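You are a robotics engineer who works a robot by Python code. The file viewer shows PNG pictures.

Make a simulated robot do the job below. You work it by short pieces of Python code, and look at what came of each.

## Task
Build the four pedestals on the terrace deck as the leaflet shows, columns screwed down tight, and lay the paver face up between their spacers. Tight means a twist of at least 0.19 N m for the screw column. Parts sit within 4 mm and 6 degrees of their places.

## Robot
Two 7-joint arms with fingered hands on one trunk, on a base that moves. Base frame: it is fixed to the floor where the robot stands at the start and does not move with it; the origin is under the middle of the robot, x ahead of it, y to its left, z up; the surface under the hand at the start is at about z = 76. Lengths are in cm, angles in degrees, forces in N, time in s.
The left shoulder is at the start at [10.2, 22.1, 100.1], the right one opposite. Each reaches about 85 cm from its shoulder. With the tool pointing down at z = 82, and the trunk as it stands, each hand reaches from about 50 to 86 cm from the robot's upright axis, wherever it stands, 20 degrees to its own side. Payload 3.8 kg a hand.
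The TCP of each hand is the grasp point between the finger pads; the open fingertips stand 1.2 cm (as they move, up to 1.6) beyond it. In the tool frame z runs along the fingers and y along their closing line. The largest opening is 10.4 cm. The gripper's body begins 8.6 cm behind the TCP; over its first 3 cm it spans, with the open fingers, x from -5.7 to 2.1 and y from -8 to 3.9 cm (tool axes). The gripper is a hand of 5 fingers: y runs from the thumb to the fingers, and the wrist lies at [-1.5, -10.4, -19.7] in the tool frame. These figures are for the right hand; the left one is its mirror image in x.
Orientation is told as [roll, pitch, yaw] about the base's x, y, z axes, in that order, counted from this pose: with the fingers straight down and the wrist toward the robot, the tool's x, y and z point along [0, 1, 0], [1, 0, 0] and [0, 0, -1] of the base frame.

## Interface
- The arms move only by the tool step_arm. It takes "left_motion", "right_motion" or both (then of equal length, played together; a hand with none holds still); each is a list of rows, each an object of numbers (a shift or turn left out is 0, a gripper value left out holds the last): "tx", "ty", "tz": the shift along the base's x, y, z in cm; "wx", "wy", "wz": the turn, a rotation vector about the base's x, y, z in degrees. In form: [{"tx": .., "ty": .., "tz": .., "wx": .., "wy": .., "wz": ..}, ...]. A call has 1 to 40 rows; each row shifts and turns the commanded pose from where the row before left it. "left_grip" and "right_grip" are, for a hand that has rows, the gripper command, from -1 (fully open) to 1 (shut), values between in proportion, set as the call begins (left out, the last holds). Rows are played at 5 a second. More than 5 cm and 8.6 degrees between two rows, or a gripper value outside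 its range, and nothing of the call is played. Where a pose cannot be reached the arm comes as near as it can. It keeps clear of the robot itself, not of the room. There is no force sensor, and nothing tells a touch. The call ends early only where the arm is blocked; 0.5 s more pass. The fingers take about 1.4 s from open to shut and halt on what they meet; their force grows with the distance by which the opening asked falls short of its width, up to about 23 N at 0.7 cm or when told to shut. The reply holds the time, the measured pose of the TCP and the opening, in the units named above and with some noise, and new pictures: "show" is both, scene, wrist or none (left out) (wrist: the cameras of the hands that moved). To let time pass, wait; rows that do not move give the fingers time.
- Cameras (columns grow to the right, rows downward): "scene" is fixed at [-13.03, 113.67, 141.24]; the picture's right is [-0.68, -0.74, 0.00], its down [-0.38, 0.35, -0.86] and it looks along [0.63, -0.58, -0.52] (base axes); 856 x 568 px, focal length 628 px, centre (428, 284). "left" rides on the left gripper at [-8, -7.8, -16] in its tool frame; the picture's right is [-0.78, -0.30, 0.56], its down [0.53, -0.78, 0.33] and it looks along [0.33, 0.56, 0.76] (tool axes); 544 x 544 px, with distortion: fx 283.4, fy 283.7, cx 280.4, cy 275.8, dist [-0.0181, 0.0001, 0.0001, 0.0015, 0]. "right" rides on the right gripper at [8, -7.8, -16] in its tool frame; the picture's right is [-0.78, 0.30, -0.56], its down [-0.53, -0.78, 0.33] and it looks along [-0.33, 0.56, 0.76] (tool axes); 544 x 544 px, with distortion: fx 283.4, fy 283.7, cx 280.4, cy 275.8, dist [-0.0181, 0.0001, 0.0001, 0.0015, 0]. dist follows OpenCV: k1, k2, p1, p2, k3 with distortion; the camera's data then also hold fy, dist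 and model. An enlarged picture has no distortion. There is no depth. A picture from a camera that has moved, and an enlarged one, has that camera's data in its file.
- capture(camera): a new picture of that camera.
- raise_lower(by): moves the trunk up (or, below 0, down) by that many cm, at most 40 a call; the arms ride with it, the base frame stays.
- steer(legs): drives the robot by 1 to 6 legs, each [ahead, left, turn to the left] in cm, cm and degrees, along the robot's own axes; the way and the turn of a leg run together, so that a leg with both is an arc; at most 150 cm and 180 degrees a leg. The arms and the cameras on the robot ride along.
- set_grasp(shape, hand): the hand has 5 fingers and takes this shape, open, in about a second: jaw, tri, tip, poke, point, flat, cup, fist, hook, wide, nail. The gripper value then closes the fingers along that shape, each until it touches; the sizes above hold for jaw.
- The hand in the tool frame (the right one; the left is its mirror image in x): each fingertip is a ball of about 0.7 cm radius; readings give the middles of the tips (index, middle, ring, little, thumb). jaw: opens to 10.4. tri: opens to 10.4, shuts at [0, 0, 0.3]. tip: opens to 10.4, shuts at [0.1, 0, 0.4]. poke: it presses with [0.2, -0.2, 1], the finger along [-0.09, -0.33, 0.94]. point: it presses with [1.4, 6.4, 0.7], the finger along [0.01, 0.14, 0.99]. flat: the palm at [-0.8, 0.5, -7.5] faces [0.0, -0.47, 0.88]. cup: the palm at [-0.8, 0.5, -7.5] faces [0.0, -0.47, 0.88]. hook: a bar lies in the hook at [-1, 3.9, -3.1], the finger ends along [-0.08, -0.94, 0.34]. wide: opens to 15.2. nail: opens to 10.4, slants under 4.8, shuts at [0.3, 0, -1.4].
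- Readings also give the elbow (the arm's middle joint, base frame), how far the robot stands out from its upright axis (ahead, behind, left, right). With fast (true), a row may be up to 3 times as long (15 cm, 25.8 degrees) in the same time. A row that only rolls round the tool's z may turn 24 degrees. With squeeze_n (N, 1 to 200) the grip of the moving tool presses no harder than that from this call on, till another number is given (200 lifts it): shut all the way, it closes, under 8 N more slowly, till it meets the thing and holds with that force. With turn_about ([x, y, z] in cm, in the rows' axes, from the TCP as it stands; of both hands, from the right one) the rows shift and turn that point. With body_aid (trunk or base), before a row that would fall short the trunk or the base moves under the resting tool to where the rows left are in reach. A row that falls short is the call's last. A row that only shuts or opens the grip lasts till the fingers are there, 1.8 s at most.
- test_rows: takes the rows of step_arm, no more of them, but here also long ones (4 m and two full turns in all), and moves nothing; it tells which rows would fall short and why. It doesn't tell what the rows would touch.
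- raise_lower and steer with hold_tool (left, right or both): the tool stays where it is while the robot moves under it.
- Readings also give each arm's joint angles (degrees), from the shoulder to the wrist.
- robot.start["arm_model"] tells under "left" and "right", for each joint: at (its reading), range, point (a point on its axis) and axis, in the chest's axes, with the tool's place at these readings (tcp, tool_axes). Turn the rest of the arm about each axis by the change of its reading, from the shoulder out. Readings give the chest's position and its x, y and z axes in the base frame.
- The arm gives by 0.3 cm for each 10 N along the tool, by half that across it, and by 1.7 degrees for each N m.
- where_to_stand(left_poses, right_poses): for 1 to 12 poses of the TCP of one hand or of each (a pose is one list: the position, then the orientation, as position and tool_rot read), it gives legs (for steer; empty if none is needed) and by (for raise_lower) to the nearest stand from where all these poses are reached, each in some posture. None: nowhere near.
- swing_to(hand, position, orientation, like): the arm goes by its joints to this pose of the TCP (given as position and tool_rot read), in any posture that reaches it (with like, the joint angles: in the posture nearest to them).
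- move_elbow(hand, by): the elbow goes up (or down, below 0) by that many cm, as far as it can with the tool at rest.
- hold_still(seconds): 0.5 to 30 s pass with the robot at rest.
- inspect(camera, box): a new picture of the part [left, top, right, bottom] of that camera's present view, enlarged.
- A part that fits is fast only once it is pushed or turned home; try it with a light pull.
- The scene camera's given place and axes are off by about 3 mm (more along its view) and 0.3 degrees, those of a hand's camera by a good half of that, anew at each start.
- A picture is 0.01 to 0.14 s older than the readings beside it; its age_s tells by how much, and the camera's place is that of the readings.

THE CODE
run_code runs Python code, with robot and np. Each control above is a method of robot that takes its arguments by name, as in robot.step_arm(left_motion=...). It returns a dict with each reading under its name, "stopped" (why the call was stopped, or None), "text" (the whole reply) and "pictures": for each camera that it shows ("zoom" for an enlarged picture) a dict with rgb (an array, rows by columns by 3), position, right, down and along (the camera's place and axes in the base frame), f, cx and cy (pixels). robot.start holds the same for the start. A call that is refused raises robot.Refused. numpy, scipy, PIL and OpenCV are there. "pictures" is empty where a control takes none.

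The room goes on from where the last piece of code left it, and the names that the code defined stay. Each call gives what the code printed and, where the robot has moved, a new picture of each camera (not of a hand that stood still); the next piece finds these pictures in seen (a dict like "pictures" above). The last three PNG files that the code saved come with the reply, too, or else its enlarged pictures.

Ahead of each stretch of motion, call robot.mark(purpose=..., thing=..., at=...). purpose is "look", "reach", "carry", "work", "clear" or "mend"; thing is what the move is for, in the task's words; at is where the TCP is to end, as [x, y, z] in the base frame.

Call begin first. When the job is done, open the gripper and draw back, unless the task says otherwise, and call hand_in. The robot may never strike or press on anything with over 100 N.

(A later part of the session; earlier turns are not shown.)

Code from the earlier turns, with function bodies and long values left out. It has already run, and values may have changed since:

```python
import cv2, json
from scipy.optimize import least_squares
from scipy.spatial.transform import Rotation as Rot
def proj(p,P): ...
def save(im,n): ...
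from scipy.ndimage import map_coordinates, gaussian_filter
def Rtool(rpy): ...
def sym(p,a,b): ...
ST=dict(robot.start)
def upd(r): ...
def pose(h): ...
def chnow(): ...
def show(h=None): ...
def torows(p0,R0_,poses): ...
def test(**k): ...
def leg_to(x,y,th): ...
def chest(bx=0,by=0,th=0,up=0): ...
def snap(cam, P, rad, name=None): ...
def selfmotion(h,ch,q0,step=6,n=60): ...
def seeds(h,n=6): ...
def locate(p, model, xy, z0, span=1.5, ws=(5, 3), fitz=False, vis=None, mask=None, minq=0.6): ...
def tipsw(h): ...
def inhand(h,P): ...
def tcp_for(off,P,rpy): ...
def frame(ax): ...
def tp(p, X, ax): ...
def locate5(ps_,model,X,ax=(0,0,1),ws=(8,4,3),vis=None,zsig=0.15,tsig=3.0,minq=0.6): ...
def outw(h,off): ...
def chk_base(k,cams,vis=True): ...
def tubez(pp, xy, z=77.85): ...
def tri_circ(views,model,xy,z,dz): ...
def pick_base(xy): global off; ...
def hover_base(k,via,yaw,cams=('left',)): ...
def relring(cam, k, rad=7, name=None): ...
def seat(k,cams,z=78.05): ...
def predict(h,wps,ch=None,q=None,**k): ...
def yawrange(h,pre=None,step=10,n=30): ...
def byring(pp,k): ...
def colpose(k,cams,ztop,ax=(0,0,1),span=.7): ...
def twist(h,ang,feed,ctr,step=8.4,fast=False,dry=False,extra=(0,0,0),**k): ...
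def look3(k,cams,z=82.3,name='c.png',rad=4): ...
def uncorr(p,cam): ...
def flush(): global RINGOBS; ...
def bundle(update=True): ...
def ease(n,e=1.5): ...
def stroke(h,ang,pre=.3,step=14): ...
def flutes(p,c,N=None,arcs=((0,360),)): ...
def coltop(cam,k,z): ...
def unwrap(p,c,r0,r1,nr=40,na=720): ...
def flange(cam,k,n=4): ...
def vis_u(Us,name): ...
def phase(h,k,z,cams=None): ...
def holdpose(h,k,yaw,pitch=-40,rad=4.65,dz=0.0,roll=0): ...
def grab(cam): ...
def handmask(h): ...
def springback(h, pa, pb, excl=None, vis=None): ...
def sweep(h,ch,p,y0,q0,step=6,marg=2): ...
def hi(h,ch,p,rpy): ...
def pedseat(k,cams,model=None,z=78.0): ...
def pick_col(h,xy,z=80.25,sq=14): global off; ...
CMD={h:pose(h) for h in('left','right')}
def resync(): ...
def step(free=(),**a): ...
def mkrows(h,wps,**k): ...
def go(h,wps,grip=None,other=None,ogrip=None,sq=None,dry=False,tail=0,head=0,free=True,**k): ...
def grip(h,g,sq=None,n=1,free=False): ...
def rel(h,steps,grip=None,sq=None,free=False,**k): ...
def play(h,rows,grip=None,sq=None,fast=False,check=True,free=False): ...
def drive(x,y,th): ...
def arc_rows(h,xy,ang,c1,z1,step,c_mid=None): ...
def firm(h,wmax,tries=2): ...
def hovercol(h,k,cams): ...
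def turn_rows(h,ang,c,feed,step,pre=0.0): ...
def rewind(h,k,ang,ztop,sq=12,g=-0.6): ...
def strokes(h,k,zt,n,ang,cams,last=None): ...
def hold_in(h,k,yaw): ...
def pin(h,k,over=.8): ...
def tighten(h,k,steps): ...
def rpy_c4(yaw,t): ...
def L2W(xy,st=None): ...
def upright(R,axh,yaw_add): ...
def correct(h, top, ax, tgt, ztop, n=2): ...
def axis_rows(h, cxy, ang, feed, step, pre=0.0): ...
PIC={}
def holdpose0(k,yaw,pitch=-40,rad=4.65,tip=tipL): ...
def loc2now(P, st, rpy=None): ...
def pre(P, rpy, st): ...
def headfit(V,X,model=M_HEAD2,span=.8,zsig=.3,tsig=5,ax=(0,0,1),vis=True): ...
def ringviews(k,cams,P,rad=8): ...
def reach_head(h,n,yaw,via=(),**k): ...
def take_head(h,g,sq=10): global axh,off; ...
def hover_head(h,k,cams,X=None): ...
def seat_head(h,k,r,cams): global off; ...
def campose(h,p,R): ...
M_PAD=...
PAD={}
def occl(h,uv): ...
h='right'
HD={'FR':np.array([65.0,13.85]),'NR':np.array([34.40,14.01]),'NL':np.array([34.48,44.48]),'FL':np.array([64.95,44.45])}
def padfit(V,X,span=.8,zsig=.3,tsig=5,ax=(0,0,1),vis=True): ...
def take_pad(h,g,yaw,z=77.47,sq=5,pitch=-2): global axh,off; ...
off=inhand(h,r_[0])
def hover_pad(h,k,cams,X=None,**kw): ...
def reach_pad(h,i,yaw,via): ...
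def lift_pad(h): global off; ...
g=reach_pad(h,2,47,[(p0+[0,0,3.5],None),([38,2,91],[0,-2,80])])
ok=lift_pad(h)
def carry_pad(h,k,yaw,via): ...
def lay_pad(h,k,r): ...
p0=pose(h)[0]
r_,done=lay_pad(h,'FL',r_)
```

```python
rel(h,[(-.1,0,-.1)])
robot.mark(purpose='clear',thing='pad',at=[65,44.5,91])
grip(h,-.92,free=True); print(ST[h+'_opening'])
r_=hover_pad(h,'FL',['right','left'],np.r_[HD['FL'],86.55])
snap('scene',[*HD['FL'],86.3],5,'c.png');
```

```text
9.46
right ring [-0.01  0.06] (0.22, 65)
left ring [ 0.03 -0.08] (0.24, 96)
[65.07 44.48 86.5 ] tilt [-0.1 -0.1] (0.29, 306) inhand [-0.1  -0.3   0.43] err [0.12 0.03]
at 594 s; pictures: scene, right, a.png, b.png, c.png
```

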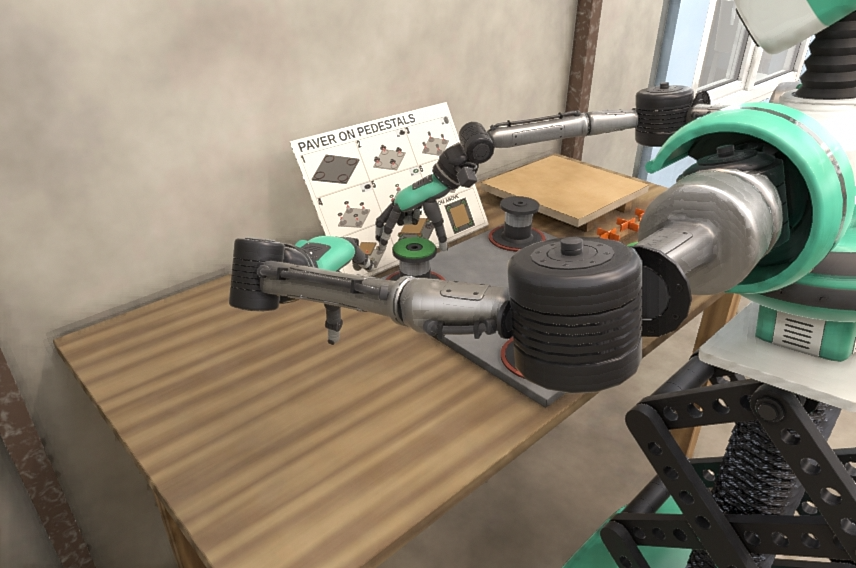

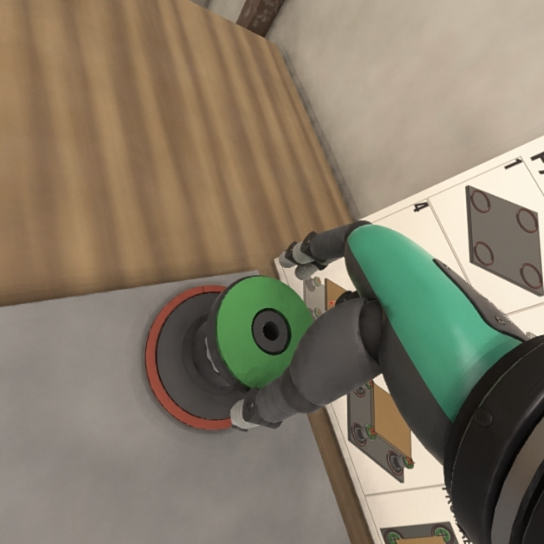

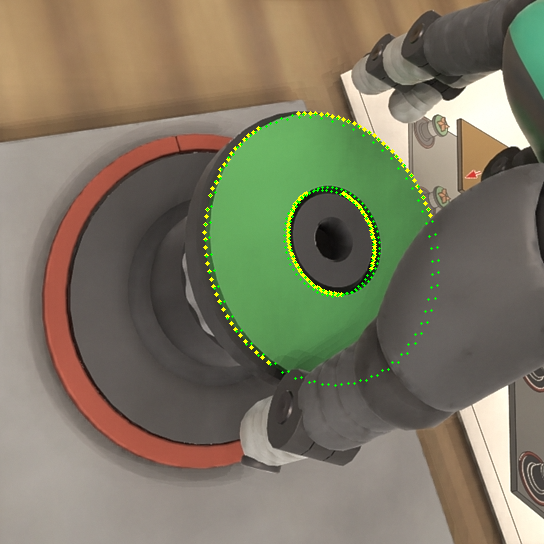

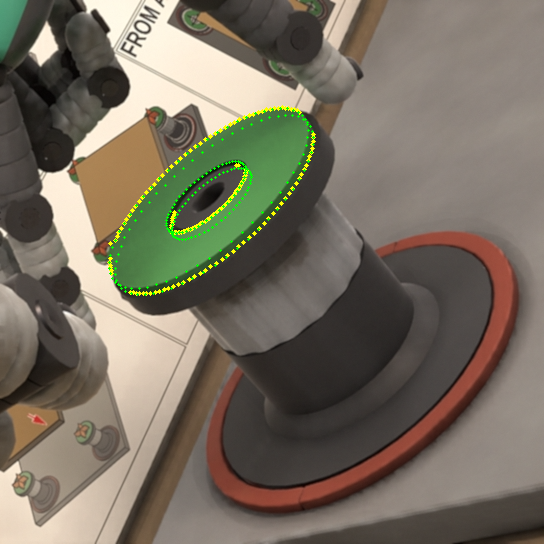

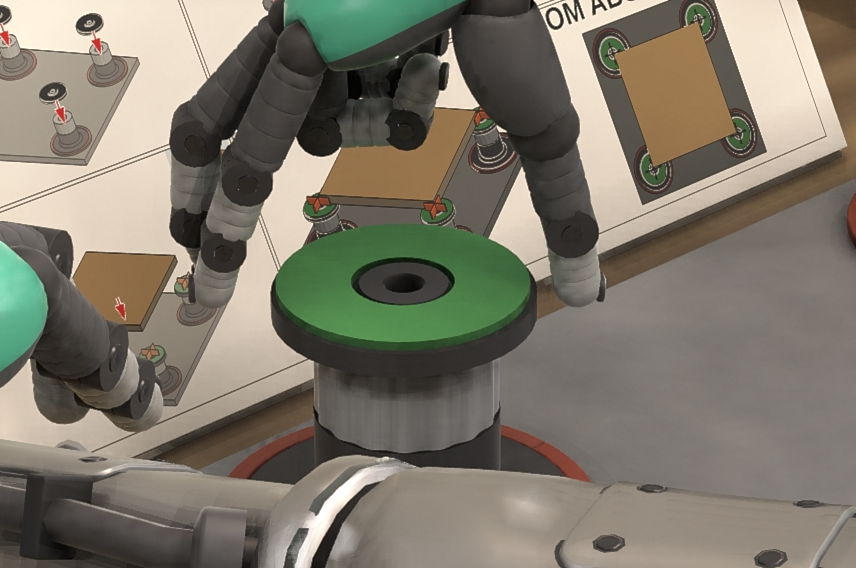

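```python
p0=pose(h)[0]
g=reach_pad(h,3,47,[(p0+[0,0,4],None),([46,-8,91],None)])
assert g[2]>80
PIC['r_f']=grab('right')
r_=take_pad(h,g,47)
robot.mark(purpose='carry',thing='pad, to the near left head',at=[34.5,44.5,87])
ok=lift_pad(h)
if ok:
    p0=pose(h)[0]
    r_=carry_pad(h,'NL',70,[(p0+[0,0,4],None),(p0+[1,7,12.5],None),([43,22,92],[0,-2,62])])
```

```text
pred: max err 0.01 end q [  89.  101. -110.   94.  135.  -46.  -82.] critical elbow [ 38.6   9.7 110.9]
right [41.67, -20.54, 79.35] [-0.2, -2.1, 47.0] open 9.46 q [86.4, 102.5, -106.1, 95.0, 135.1, -46.1, -81.6] elbow [7.03, -23.28, 114.03]
base [4.5, 27.54, 1.0] chest [5.7, 27.95, 114.73] t 597.8
(array([ 41.95, -20.46,  77.57]), 0.92, 148) [-0.15  0.18  1.79]
right [42.24, -20.33, 77.43] [-0.3, -1.9, 47.0] open 7.3 q [85.7, 99.9, -108.4, 93.0, 137.4, -43.6, -84.0] elbow [8.11, -23.52, 113.59]
base [4.5, 27.55, 1.0] chest [5.67, 27.98, 114.73] t 600.6
77.4 [77.31 77.24 76.99] [[0.87, 4.03, 0.34], [-0.92, 3.93, 0.36], [-2.48, -0.68, -5.48], [-3.6, -0.71, -6.18], [0.1, -5.05, 0.26]] [77.22 77.21 77.  ]
(array([ 41.88, -20.71,  77.55]), array([ 0., -0.,  1.]), 0.63, 120) [ 0.25 -0.04] [ 0.   -0.52 -0.14]
7.24
(array([ 41.9 , -20.58,  79.08]), array([-0.02, -0.01,  1.  ]), 0.53, 159) [-1.13 -0.79] [ 0.04 -0.48 -0.24]
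pred: max err 0.00 end q [ 82.  15. -91. 119.  50. -61.  40.] critical elbow [ 37.9   1.5 106.1]
right [34.77, 45.16, 87.51] [-0.1, -1.8, 69.7] open 7.31 q [81.0, 15.1, -91.8, 118.0, 48.9, -60.9, 40.0] elbow [37.67, 1.68, 106.68]
base [4.5, 27.54, 1.0] chest [5.38, 27.97, 115.53] t 606.1
right ring [0.09 0.01] (0.25, 71)
left ring [ 0.05 -0.11] (0.03, 69)
[34.48 44.63 87.59] tilt [-1.4 -1.7] (0.49, 276) inhand [ 0.09 -0.6  -0.1 ] err [0.   0.15]
at 606 s; pictures: scene, right, a.png, b.png
```

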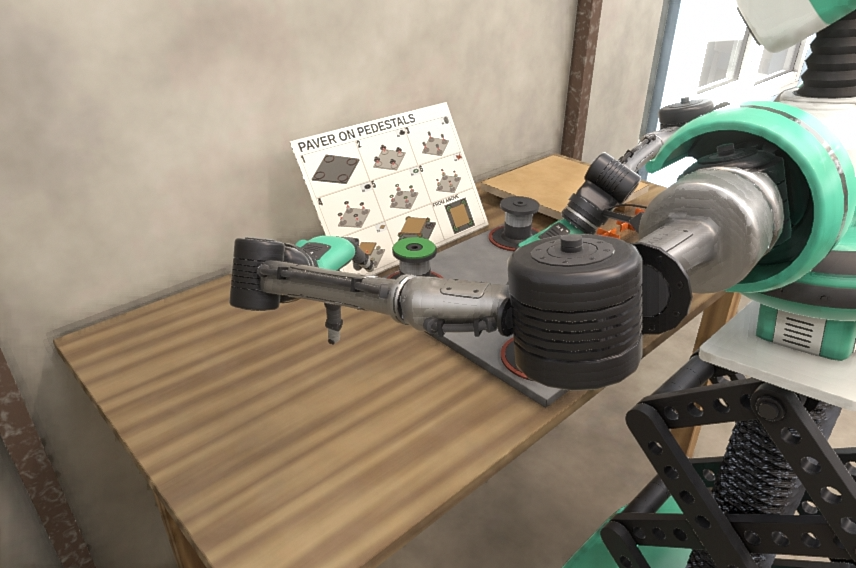

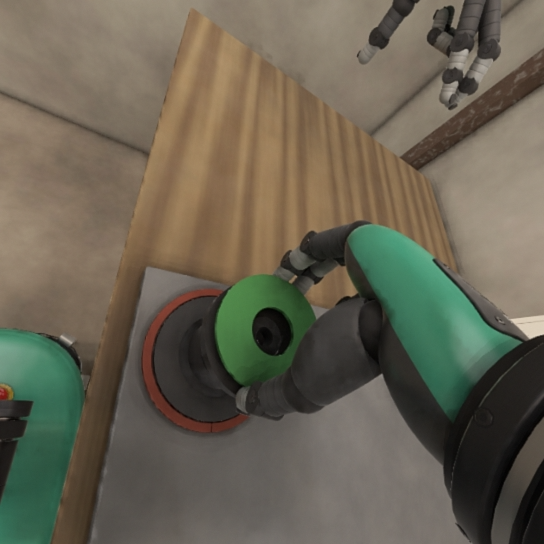

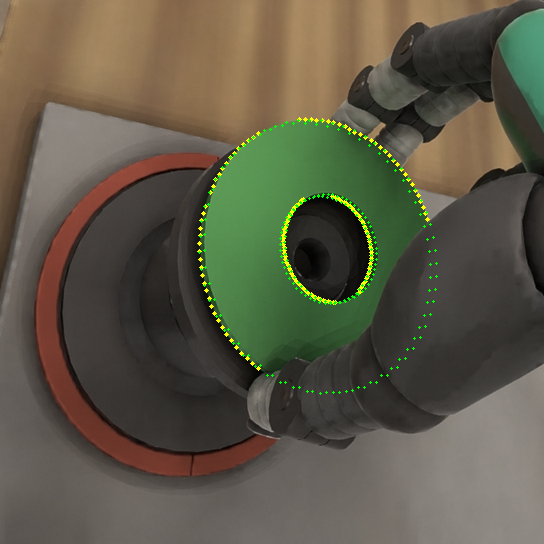

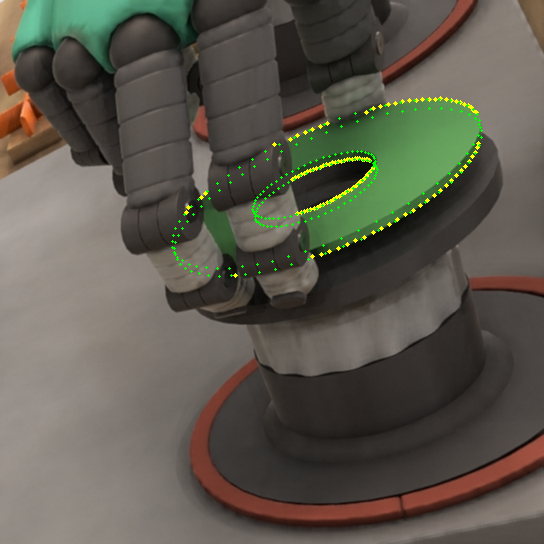

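```python
r_,done=lay_pad(h,'NL',r_)
snap('left',[*HD['NL'],86.3],5,'c.png');
```

```text
right ring [ 0.08 -0.02] (0.24, 70)
left ring [ 0.06 -0.11] (0.24, 69)
[34.44 44.44 87.23] tilt [-0.4 -1.9] (0.52, 257) inhand [ 0.12 -0.6  -0.17] err [-0.04 -0.04]
9.75
right ring [0.09 0.13] (0.24, 66)
left ring [ 0.05 -0.1 ] (0.03, 71)
[34.5  44.38 86.52] tilt [ 0.3 -0.1] (0.33, 234) inhand [ 0.06 -0.71  0.27] err [ 0.02 -0.1 ]
at 609 s; pictures: scene, right, a.png, b.png, c.png
```

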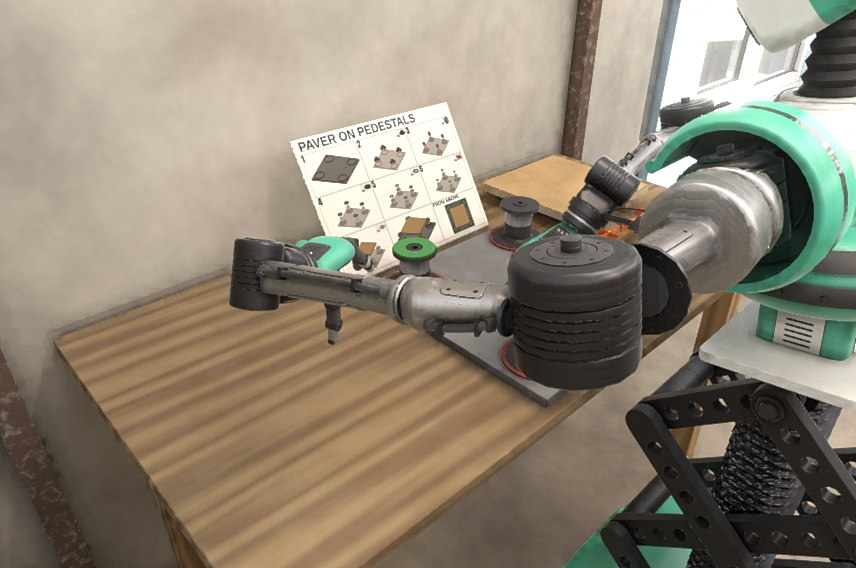

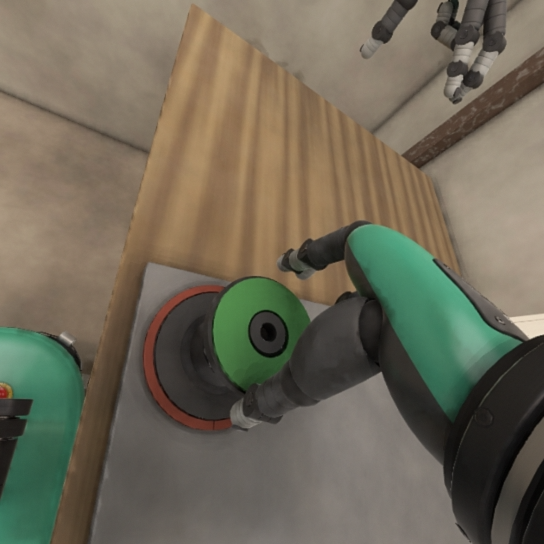

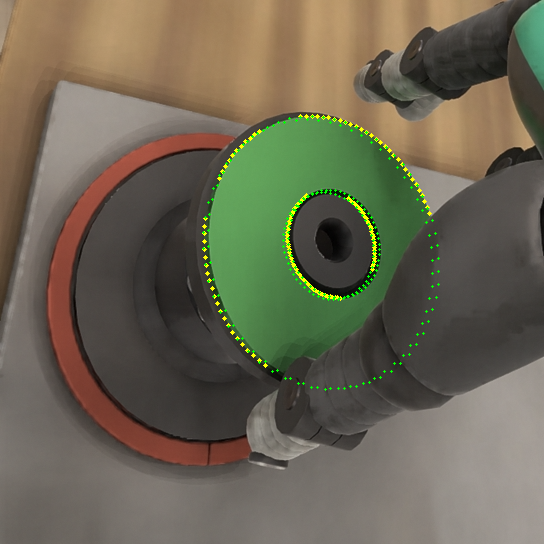

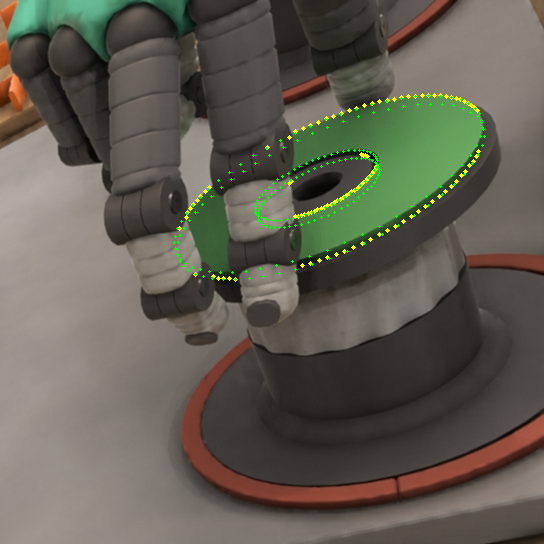

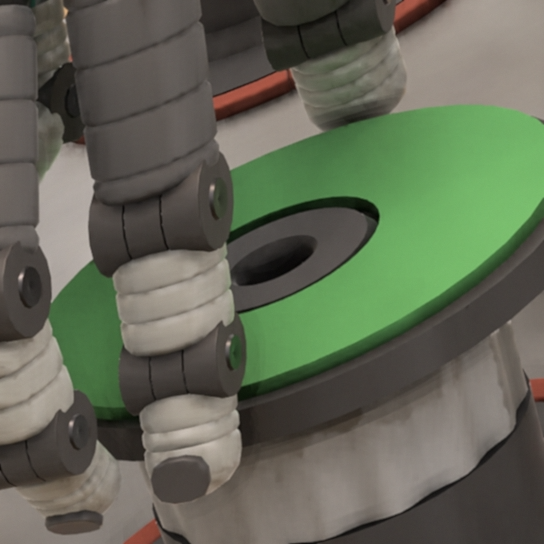

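```python
p0=pose(h)[0]
g=reach_pad(h,4,45,[(p0+[-.1,-.3,4],None),([43,20,92],[0,-2,60]),([42.5,-18,90],[0,-2,47])])
assert g[2]>80
PIC['r_g']=grab('right'); PIC['r_g_s3']=snap('right',[51.76,-17.76,78.5],5)
r_=take_pad(h,g,45)
robot.mark(purpose='carry',thing='pad, to the far right head',at=[65,13.9,87])
ok=lift_pad(h)
if ok:
    p0=pose(h)[0]
    r_=carry_pad(h,'FR',45,[(p0+[0,0,4],None),(p0+[3,7,12],None)])
```

```text
pred: max err 0.01 end q [  85.   95. -108.   71.  148.  -57.  -96.] critical elbow [ 37.6   1.5 107.3]
right [41.68, -30.05, 79.18] [0.2, -1.8, 45.1] open 9.75 q [81.6, 94.6, -105.4, 70.4, 148.6, -56.8, -96.5] elbow [10.41, -23.26, 113.71]
base [4.5, 27.54, 1.0] chest [5.39, 28.05, 115.4] t 613.3
(array([ 41.97, -30.  ,  77.57]), 0.8, 142) [-0.18  0.19  1.62]
right [42.14, -29.8, 77.63] [0.1, -1.5, 45.0] open 7.6 q [80.2, 92.2, -107.0, 68.2, 151.5, -55.3, -98.8] elbow [11.79, -23.2, 113.72]
base [4.5, 27.54, 1.0] chest [5.39, 28.06, 115.4] t 615.8
77.63 [77.49 77.45 77.19] [[0.92, 4.55, 0.38], [-0.94, 4.52, 0.36], [-2.55, -0.67, -5.58], [-3.59, -0.77, -6.27], [0.0, -4.52, 0.34]] [77.37 77.39 77.17]
(array([ 42.14, -29.73,  77.46]), array([-0.02,  0.02,  1.  ]), 0.79, 128) [-0.97  1.11] [0.05 0.04 0.17]
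7.21
(array([ 42.2 , -29.61,  79.02]), array([0.01, 0.01, 1.  ]), 0.57, 140) [0.37 0.58] [0.22 0.15 0.14]
pred: max err 0.02 end q [ 88.  49. -89.  87.  89. -45.  -8.] critical elbow [ 31.2 -13.7 111.2]
right [65.03, 13.4, 88.04] [0.1, -2.1, 44.9] open 7.6 q [91.0, 48.9, -92.5, 86.9, 91.0, -43.2, -8.2] elbow [31.25, -13.86, 112.12]
base [4.5, 27.54, 1.0] chest [5.4, 28.02, 115.42] t 620.6
right ring [0.1  0.16] (0.24, 69)
left ring [ 0.14 -0.21] (0.2, 98)
[64.87 13.63 87.97] tilt [-0.2  2.9] (0.54, 322) inhand [0.27 0.05 0.07] err [-0.13 -0.22]
at 621 s; pictures: scene, right, a.png, b.png
```

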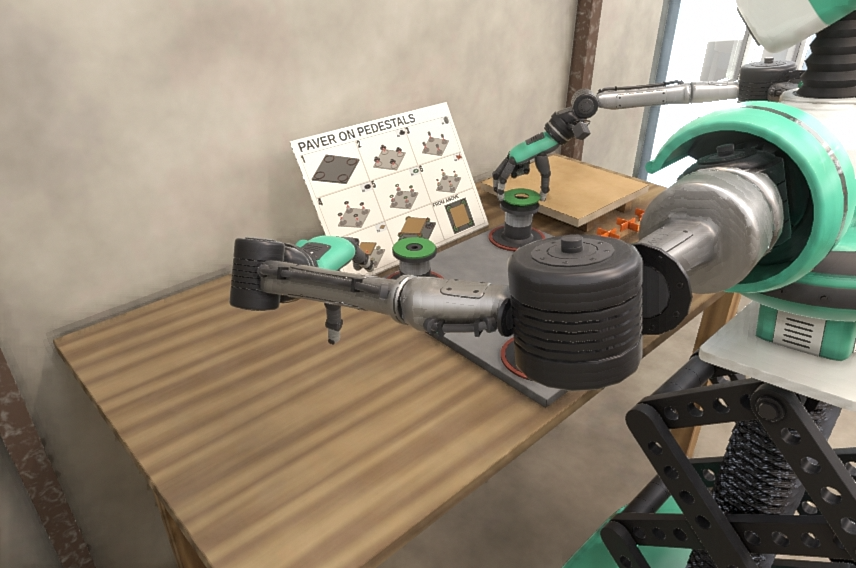

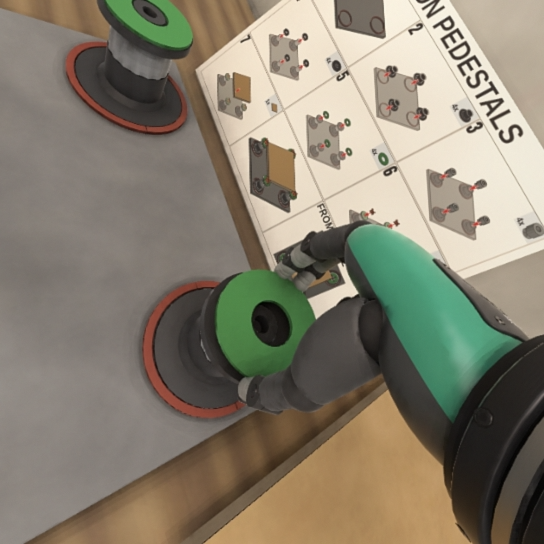

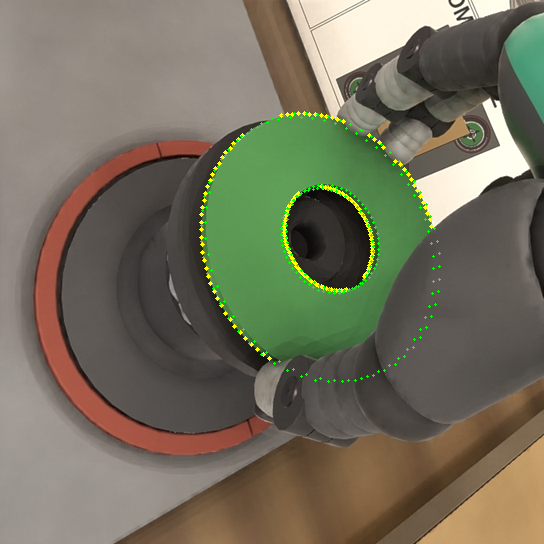

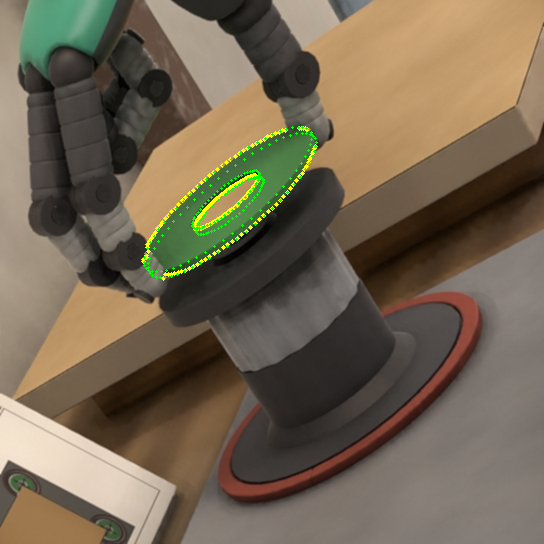

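```python
r_,done=lay_pad(h,'FR',r_)
snap('scene',[*HD['FR'],86.3],5,'c.png');
```

```text
right ring [0.09 0.05] (0.23, 70)
left ring [ 0.13 -0.17] (0.22, 98)
[65.06 13.92 87.13] tilt [-0.8  3.1] (0.42, 338) inhand [0.03 0.12 0.06] err [0.06 0.07]
9.59
right ring [-0.04  0.01] (0.23, 65)
left ring [ 0.12 -0.15] (0.24, 98)
[65.1  13.94 86.52] tilt [0.1 0. ] (0.27, 318) inhand [0.1  0.13 0.53] err [0.1  0.09]
at 623 s; pictures: scene, right, a.png, b.png, c.png
```

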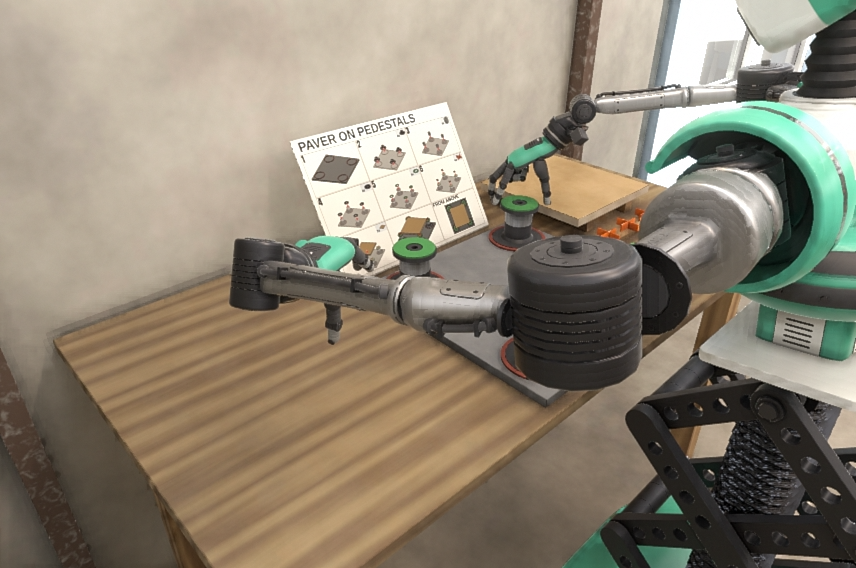

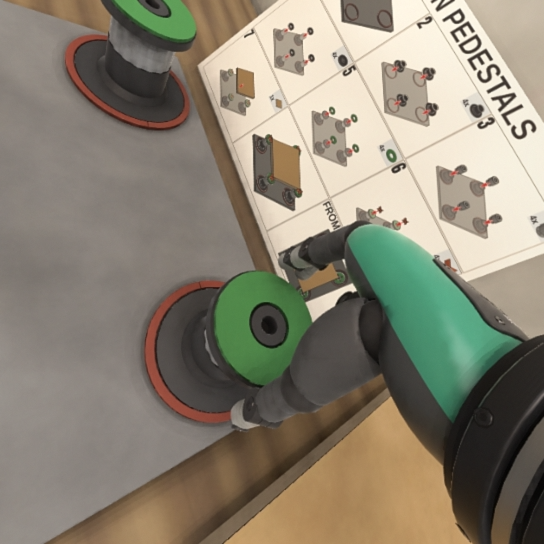

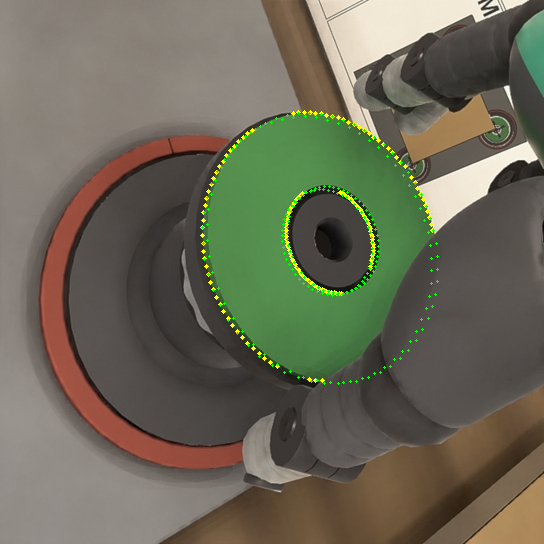

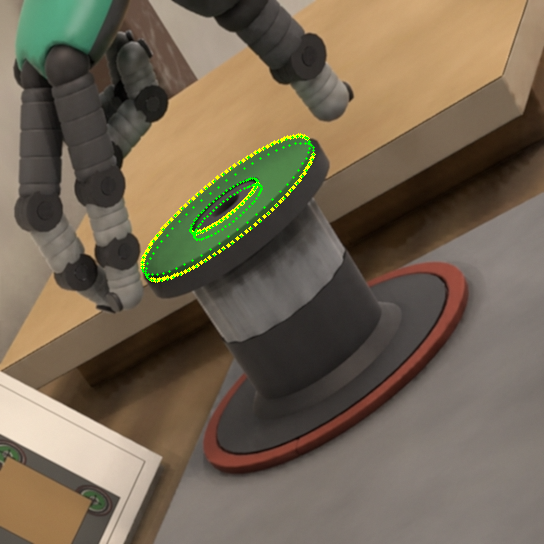

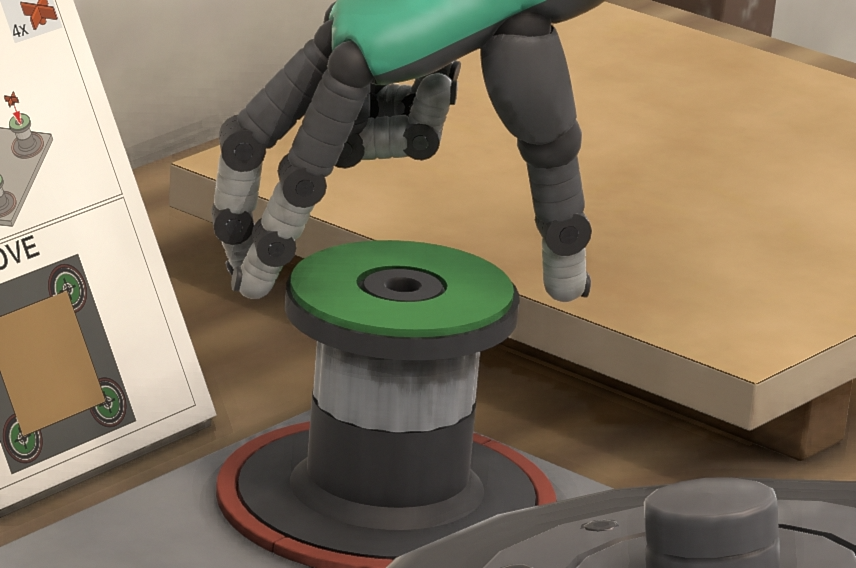

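```python
save(np.hstack([PIC[k]['rgb'] for k in ('r_a_s1','r_d_s3','r_g_s3')]),'a.png')
r=robot.inspect(camera='scene',box=[425,160,485,200]); save(r['pictures']['zoom']['rgb'],'b.png')
r=robot.inspect(camera='scene',box=[585,195,655,255]); save(r['pictures']['zoom']['rgb'],'c.png')
```

```text
at 623 s; pictures: a.png, b.png, c.png
```

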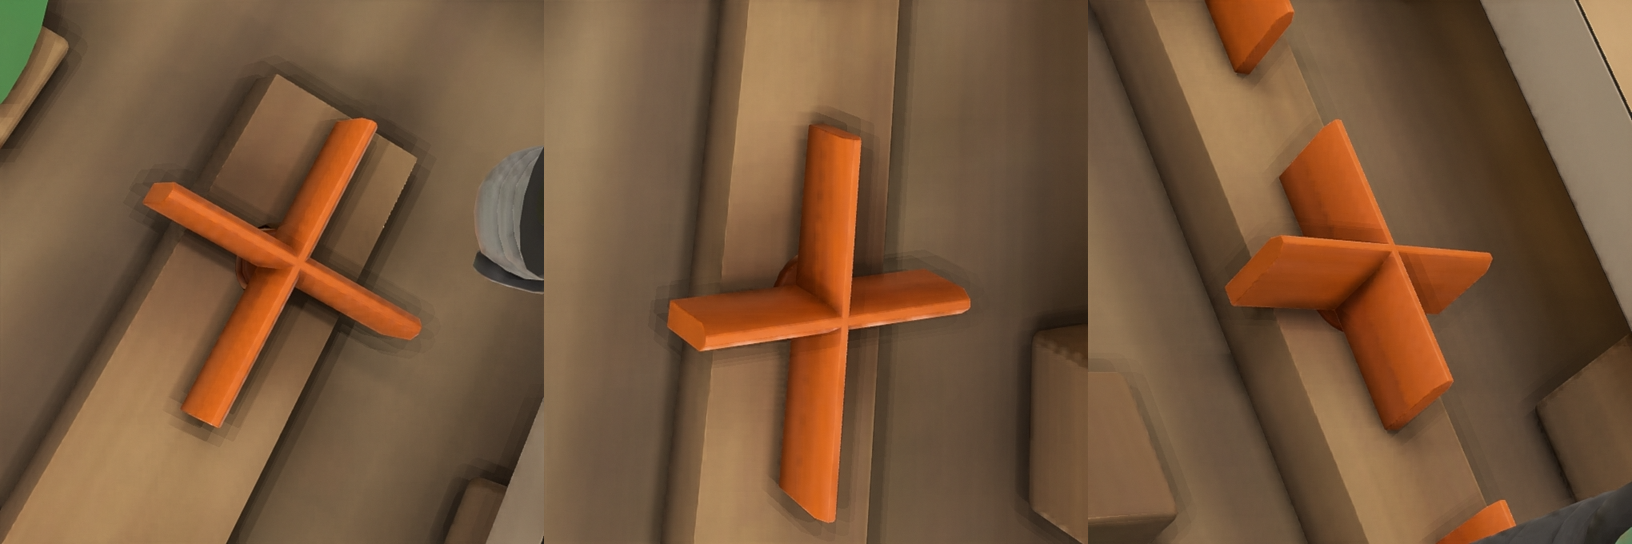

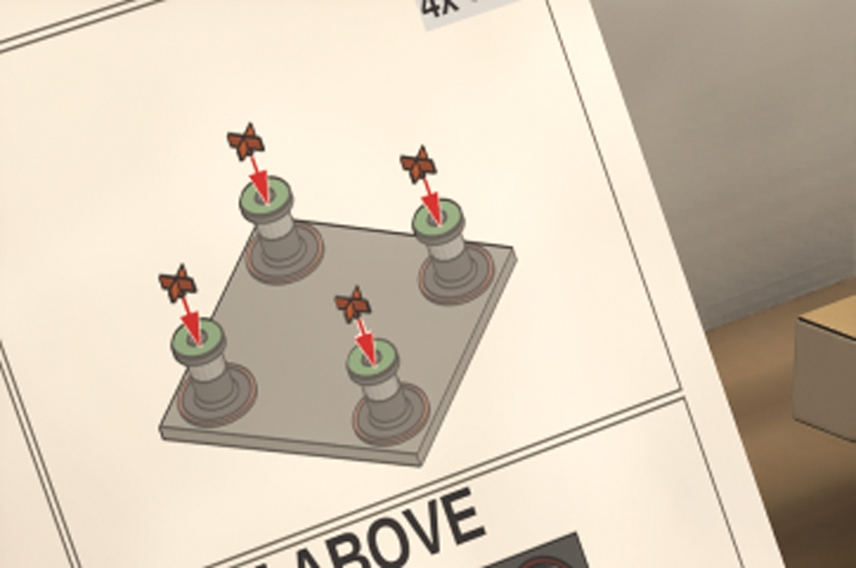

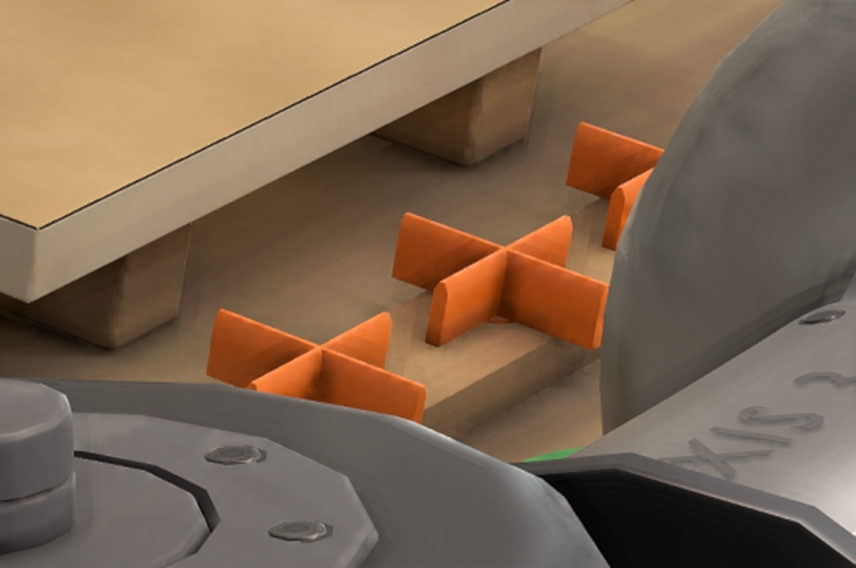

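```python
from scipy.spatial import ConvexHull
SP=dict(L=3.0,t=.2,H=1.6,ht=.4,tt=.06)
def spverts(s):
    pr=[(-s['t'],0),(s['t'],0),(s['t'],s['H']-s['ht']),(s['tt'],s['H']),(-s['tt'],s['H']),(-s['t'],s['H']-s['ht'])]
    A=np.array([(x,y,z) for x in (-s['L'],s['L']) for y,z in pr]); return [A,A[:,[1,0,2]]]
def sppose(x): return np.array(x[:3]),Rot.from_rotvec(np.radians([x[3],x[4],0])).as_matrix()@Rot.from_euler('z',x[5],degrees=True).as_matrix()
def orange(p):
    I=p['rgb'].astype(float); return gaussian_filter((I[...,0]-I[...,1])/(I[...,0]+I[...,1]+15),1.0)
def spedges(p,O,x,s,w):
    c,R=sppose(x); Vs=spverts(s); U=[proj(p,V@R.T+c) for V in Vs]; Hs=[ConvexHull(u).vertices for u in U]; out=[]
    ts=np.arange(-w-4,w+4.01,.5); Hh,Ww=O.shape
    for i in (0,1):
        other=U[1-i][Hs[1-i]].astype(np.float32); cen=U[i].mean(0)
        for a,b in zip(Hs[i],np.roll(Hs[i],-1)):
            d=U[i][b]-U[i][a]; L=np.linalg.norm(d)
            if L<7: continue
            n=np.array([d[1],-d[0]])/L; n*=np.sign(n@(U[i][a]-cen))
            for f in np.linspace(3/L,1-3/L,max(2,int(L/5))):
                q=U[i][a]+f*d
                if cv2.pointPolygonTest(other,(float(q[0]),float(q[1])),True)>-4 or not(w+5<q[0]<Ww-w-5 and w+5<q[1]<Hh-w-5): continue
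                v=map_coordinates(O,[q[1]+ts*n[1],q[0]+ts*n[0]],order=1); g=-np.gradient(v); g[:8]=0; g[-8:]=0; j=np.argmax(g)
                if g[j]<=0 or v[j-8]<.27 or v[j-8]-v[j+8]<.13: continue
                mid=(v[j-8]+v[j+8])/2; k=np.where((v[j-8:j+8]>=mid)&(v[j-7:j+9]<mid))[0]
                if not len(k): continue
                k=k[0]+j-8; t=ts[k]+.5*(v[k]-mid)/(v[k]-v[k+1]); out.append((i,a,b,*(q+t*n),*n))
    return np.array(out)
def spres(p,E,x,s):
    c,R=sppose(x); U=np.array([proj(p,V@R.T+c) for V in spverts(s)]); i,a,b=E[:,:3].astype(int).T
    A=U[i,a];B=U[i,b]; d=B-A; n=np.stack([d[:,1],-d[:,0]],1)/np.linalg.norm(d,axis=1)[:,None]; n*=np.sign((n*E[:,5:7]).sum(1))[:,None]
    return ((E[:,3:5]-A)*n).sum(1)
def spdraw(p,x,s,E=None):
    im=p['rgb'].copy(); c,R=sppose(x)
    for V in spverts(s):
        u=proj(p,V@R.T+c); cv2.polylines(im,[np.round(u[ConvexHull(u).vertices]*8).astype(np.int32)],True,(0,255,255),1,cv2.LINE_AA,3)
    if E is not None and len(E):
        for u,v in E[:,3:5]: cv2.circle(im,(int(round(u)),int(round(v))),1,(255,255,0),-1)
    if im.shape[1]>544: im=im[12:556,156:700]
    return im
def spfit(V,x0,sig=(9,9,.15,3,3,20),ws=(14,8,4,3),shape=(),vis='a.png'):
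    x=np.array(x0,float); x0=x.copy(); s=dict(SP); Os=[orange(p) for p in V]
    for w in ws:
        Es=[spedges(p,O,x,s,w) for p,O in zip(V,Os)]
        def f(z):
            ss={**s,**dict(zip(shape,z[6:6+len(shape)]))}
            return np.concatenate([spres(p,E,z[:6],ss)-b for p,E,b in zip(V,Es,z[6+len(shape):]) if len(E)]+[(z[:6]-x0)/sig*3,z[6+len(shape):]*2])
        r=least_squares(f,np.r_[x,[s[k] for k in shape],np.zeros(len(V))],loss='cauchy',f_scale=1.0 if w<9 else 3,x_scale=[.1,.1,.1,3,3,3]+[.1]*len(shape)+[1]*len(V))
        x=r.x[:6]; s.update(dict(zip(shape,r.x[6:])))
    if vis: save(np.hstack([spdraw(p,x,s,E) for p,E in zip(V,Es)]),vis)
    return x,(round(float(np.median(np.abs(r.fun))),2),[len(E) for E in Es],r.x[6+len(shape):].round(1).tolist()),s
x,qq,s=spfit([PIC['r_d_s3'],PIC['r_g_s3'],PIC['r_b_s']],[51.85,-17.7,77.5,0,0,0],shape=('L','t','H','ht'),sig=(9,9,1,3,3,20)); print(x,qq,s)
x,qq,s=spfit([PIC['r_a_s1']],[51.8,-1.7,77.5,0,0,0],shape=('L','t'),sig=(9,9,.01,.1,.1,20),vis='b.png'); print(x,qq,s)
x,qq,s=spfit([snap('scene',[51.8,-9.7,78.5],5)],[51.76,-9.76,77.5,0,0,0],shape=('L','H'),sig=(.2,.2,.1,.1,.1,20),vis='c.png'); print(x,qq,s)
```

```text
[ 51.91 -17.75  77.42  -0.27  -0.32   0.04] (0.32, [205, 179, 122], [0.4, -0.4, -0.1]) {'L': np.float64(2.784427501680427), 't': np.float64(0.20509036779314066), 'H': np.float64(1.7056699974611484), 'ht': np.float64(0.3515960416277667), 'tt': 0.06}
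[51.88 -1.76 77.5  -0.02 -0.    0.2 ] (0.27, [224], [-0.2]) {'L': np.float64(2.7958045762576287), 't': np.float64(0.22743273999213523), 'H': 1.6, 'ht': 0.4, 'tt': 0.06}
[51.75 -9.73 77.48 -0.   -0.    0.01] (0.18, [74], [-0.0]) {'L': np.float64(2.785516615570318), 't': 0.2, 'H': np.float64(1.649750227006605), 'ht': 0.4, 'tt': 0.06}
at 623 s; pictures: a.png, b.png, c.png
```

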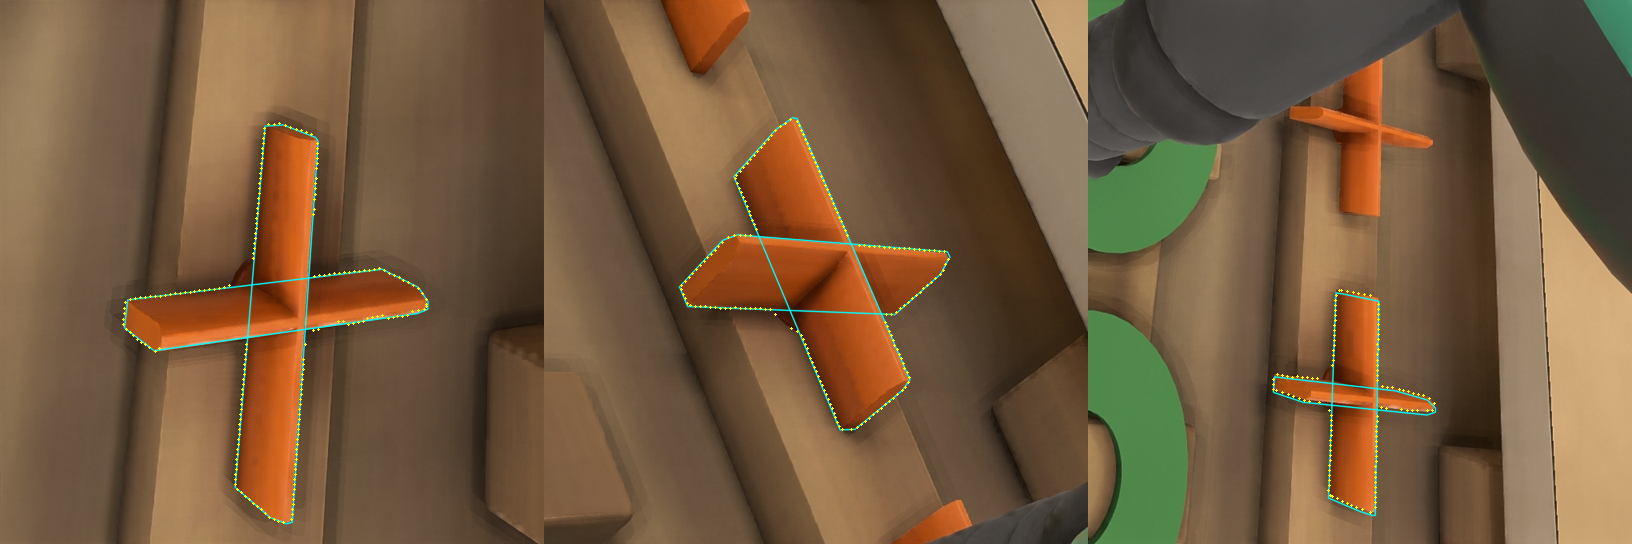

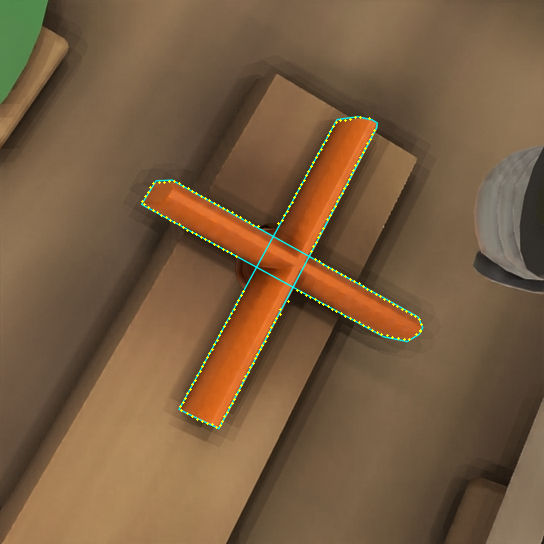

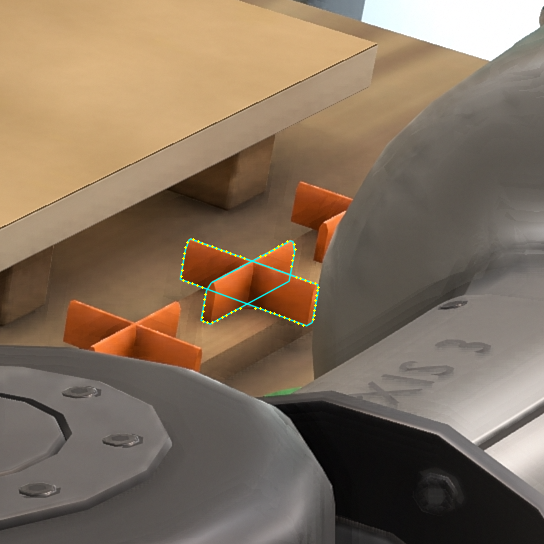

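```python
SP.update(L=2.79,t=.21,H=1.68,ht=.35); ZS=77.44
SPC={1:np.array([51.87,-1.76]),2:np.array([51.87,-9.75]),3:np.array([51.89,-17.75]),4:np.array([51.89,-25.75])}
p0=pose(h)[0]
go(h,[(p0+[0,0,3],None),([59,7,90.5],[0,0,45])],blend=2)
upd(robot.set_grasp(shape='tip',hand='right')); CMD['right']=pose('right'); print(ST['right_opening'],ST['right_fingertips'])
robot.mark(purpose='reach',thing='spacer',at=[51.9,-1.8,78.7])
T=np.r_[SPC[1],81.3]
go(h,[(T+[1,1.3,4.5],[0,0,45]),(T+[0,0,1.5],None),(T,None)],grip=.38,blend=2.5,v=3); show(h); print(ST['right_fingertips'])
x,qq,s=spfit([snap(h,[*SPC[1],78.5],6)],[*SPC[1],ZS,0,0,0],sig=(9,9,.02,.2,.2,20)); print(x,qq,inhand(h,x[:3]))
snap('scene',[*SPC[1],81],7,'b.png'); snap('left',[*SPC[1],81],7,'c.png');
```

```text
9.54 [[0.04, 5.45, 0.26], [-0.82, -0.33, -4.49], [-2.55, -0.73, -5.61], [-3.66, -0.76, -6.23], [-0.01, -5.93, 0.23]]
right [51.99, -1.79, 81.43] [-0.4, -0.2, 44.9] open 3.33 q [82.1, 81.3, -95.6, 107.4, 97.3, -35.5, -26.7] elbow [17.11, -22.41, 112.72]
base [4.5, 27.54, 1.0] chest [5.39, 28.01, 115.38] t 627.6
[[-0.01, 2.2, 0.43], [-1.0, -0.39, -4.8], [-2.55, -0.73, -5.61], [-3.65, -0.78, -6.26], [0.0, -2.22, 0.32]]
[51.88 -1.72 77.44  0.   -0.    0.23] (0.3, [137], [0.4]) [ 0.16 -0.04  3.99]
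at 628 s; pictures: scene, right, a.png, b.png, c.png
```

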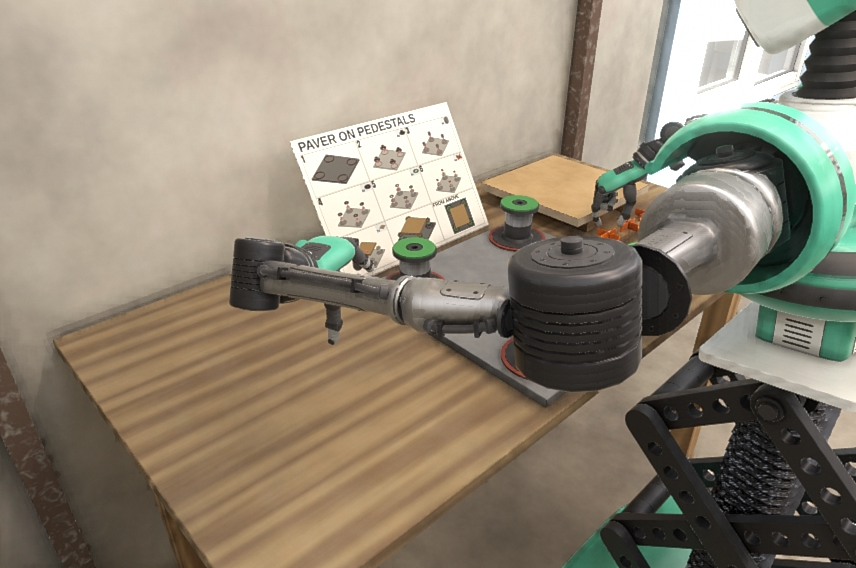

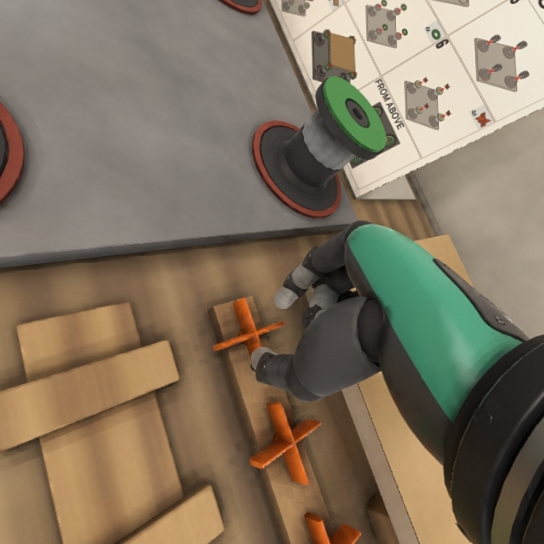

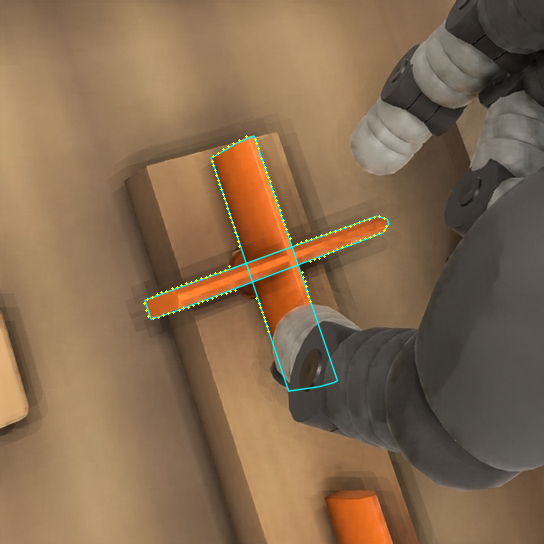

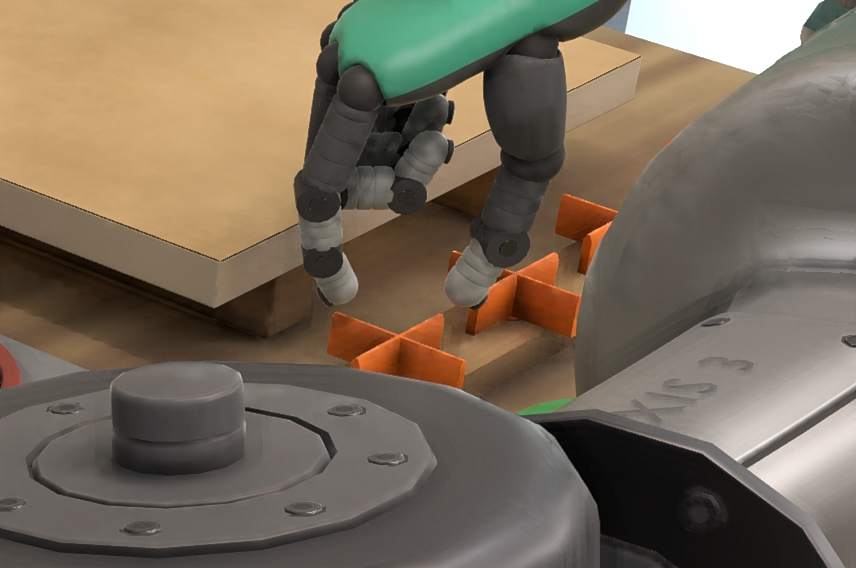

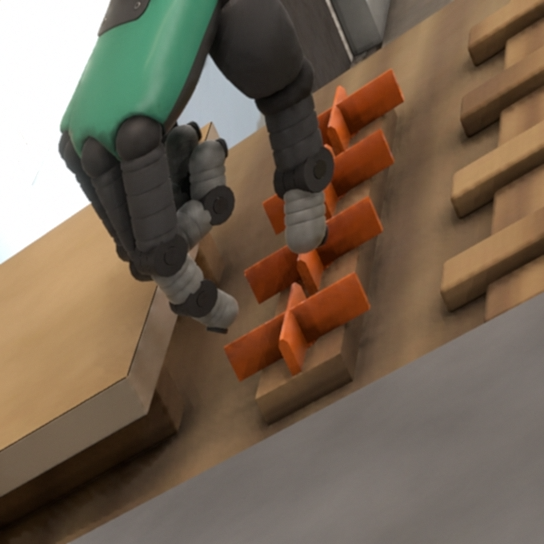

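```python
def take_sp(h,x,z=78.7,sq=8):
    global off,RSH
    p,R=pose(h); d=x[:2]-p[:2]; dz=z-p[2]; w=np.degrees(Rot.from_matrix(Rtool([0,0,45])@R.T).as_rotvec())*.6
    rel(h,[(d[0]*.8,d[1]*.8,dz*.4,*w),(d[0]*.2,d[1]*.2,dz*.38),(0,0,dz*.22)])
    grip(h,1,sq=sq); firm(h,1.6,tries=2); show(h); print(ST[h+'_fingertips'][0],ST[h+'_fingertips'][4])
    x,qq,s=spfit([snap(h,[*x[:2],78.5],6)],[*x[:2],ZS,0,0,0],sig=(9,9,.03,1,1,20)); off=inhand(h,x[:3]); print(x,qq,off); return x
x=take_sp(h,x)
snap('scene',[*SPC[1],80],5,'b.png'); snap('left',[*SPC[1],80],5,'c.png');
```

```text
right [51.85, -1.6, 78.62] [0.0, 0.5, 44.9] open 0.82 q [79.2, 79.1, -96.6, 105.0, 97.1, -32.6, -27.6] elbow [18.22, -22.1, 111.92]
base [4.5, 27.54, 1.0] chest [5.36, 28.01, 115.38] t 630.7
[0.12, 1.04, 0.4] [-0.04, -1.19, 0.21]
[51.84 -1.6  77.44 -1.11  0.12  1.33] (0.35, [123], [0.2]) [0.01 0.   1.18]
at 631 s; pictures: scene, right, a.png, b.png, c.png
```

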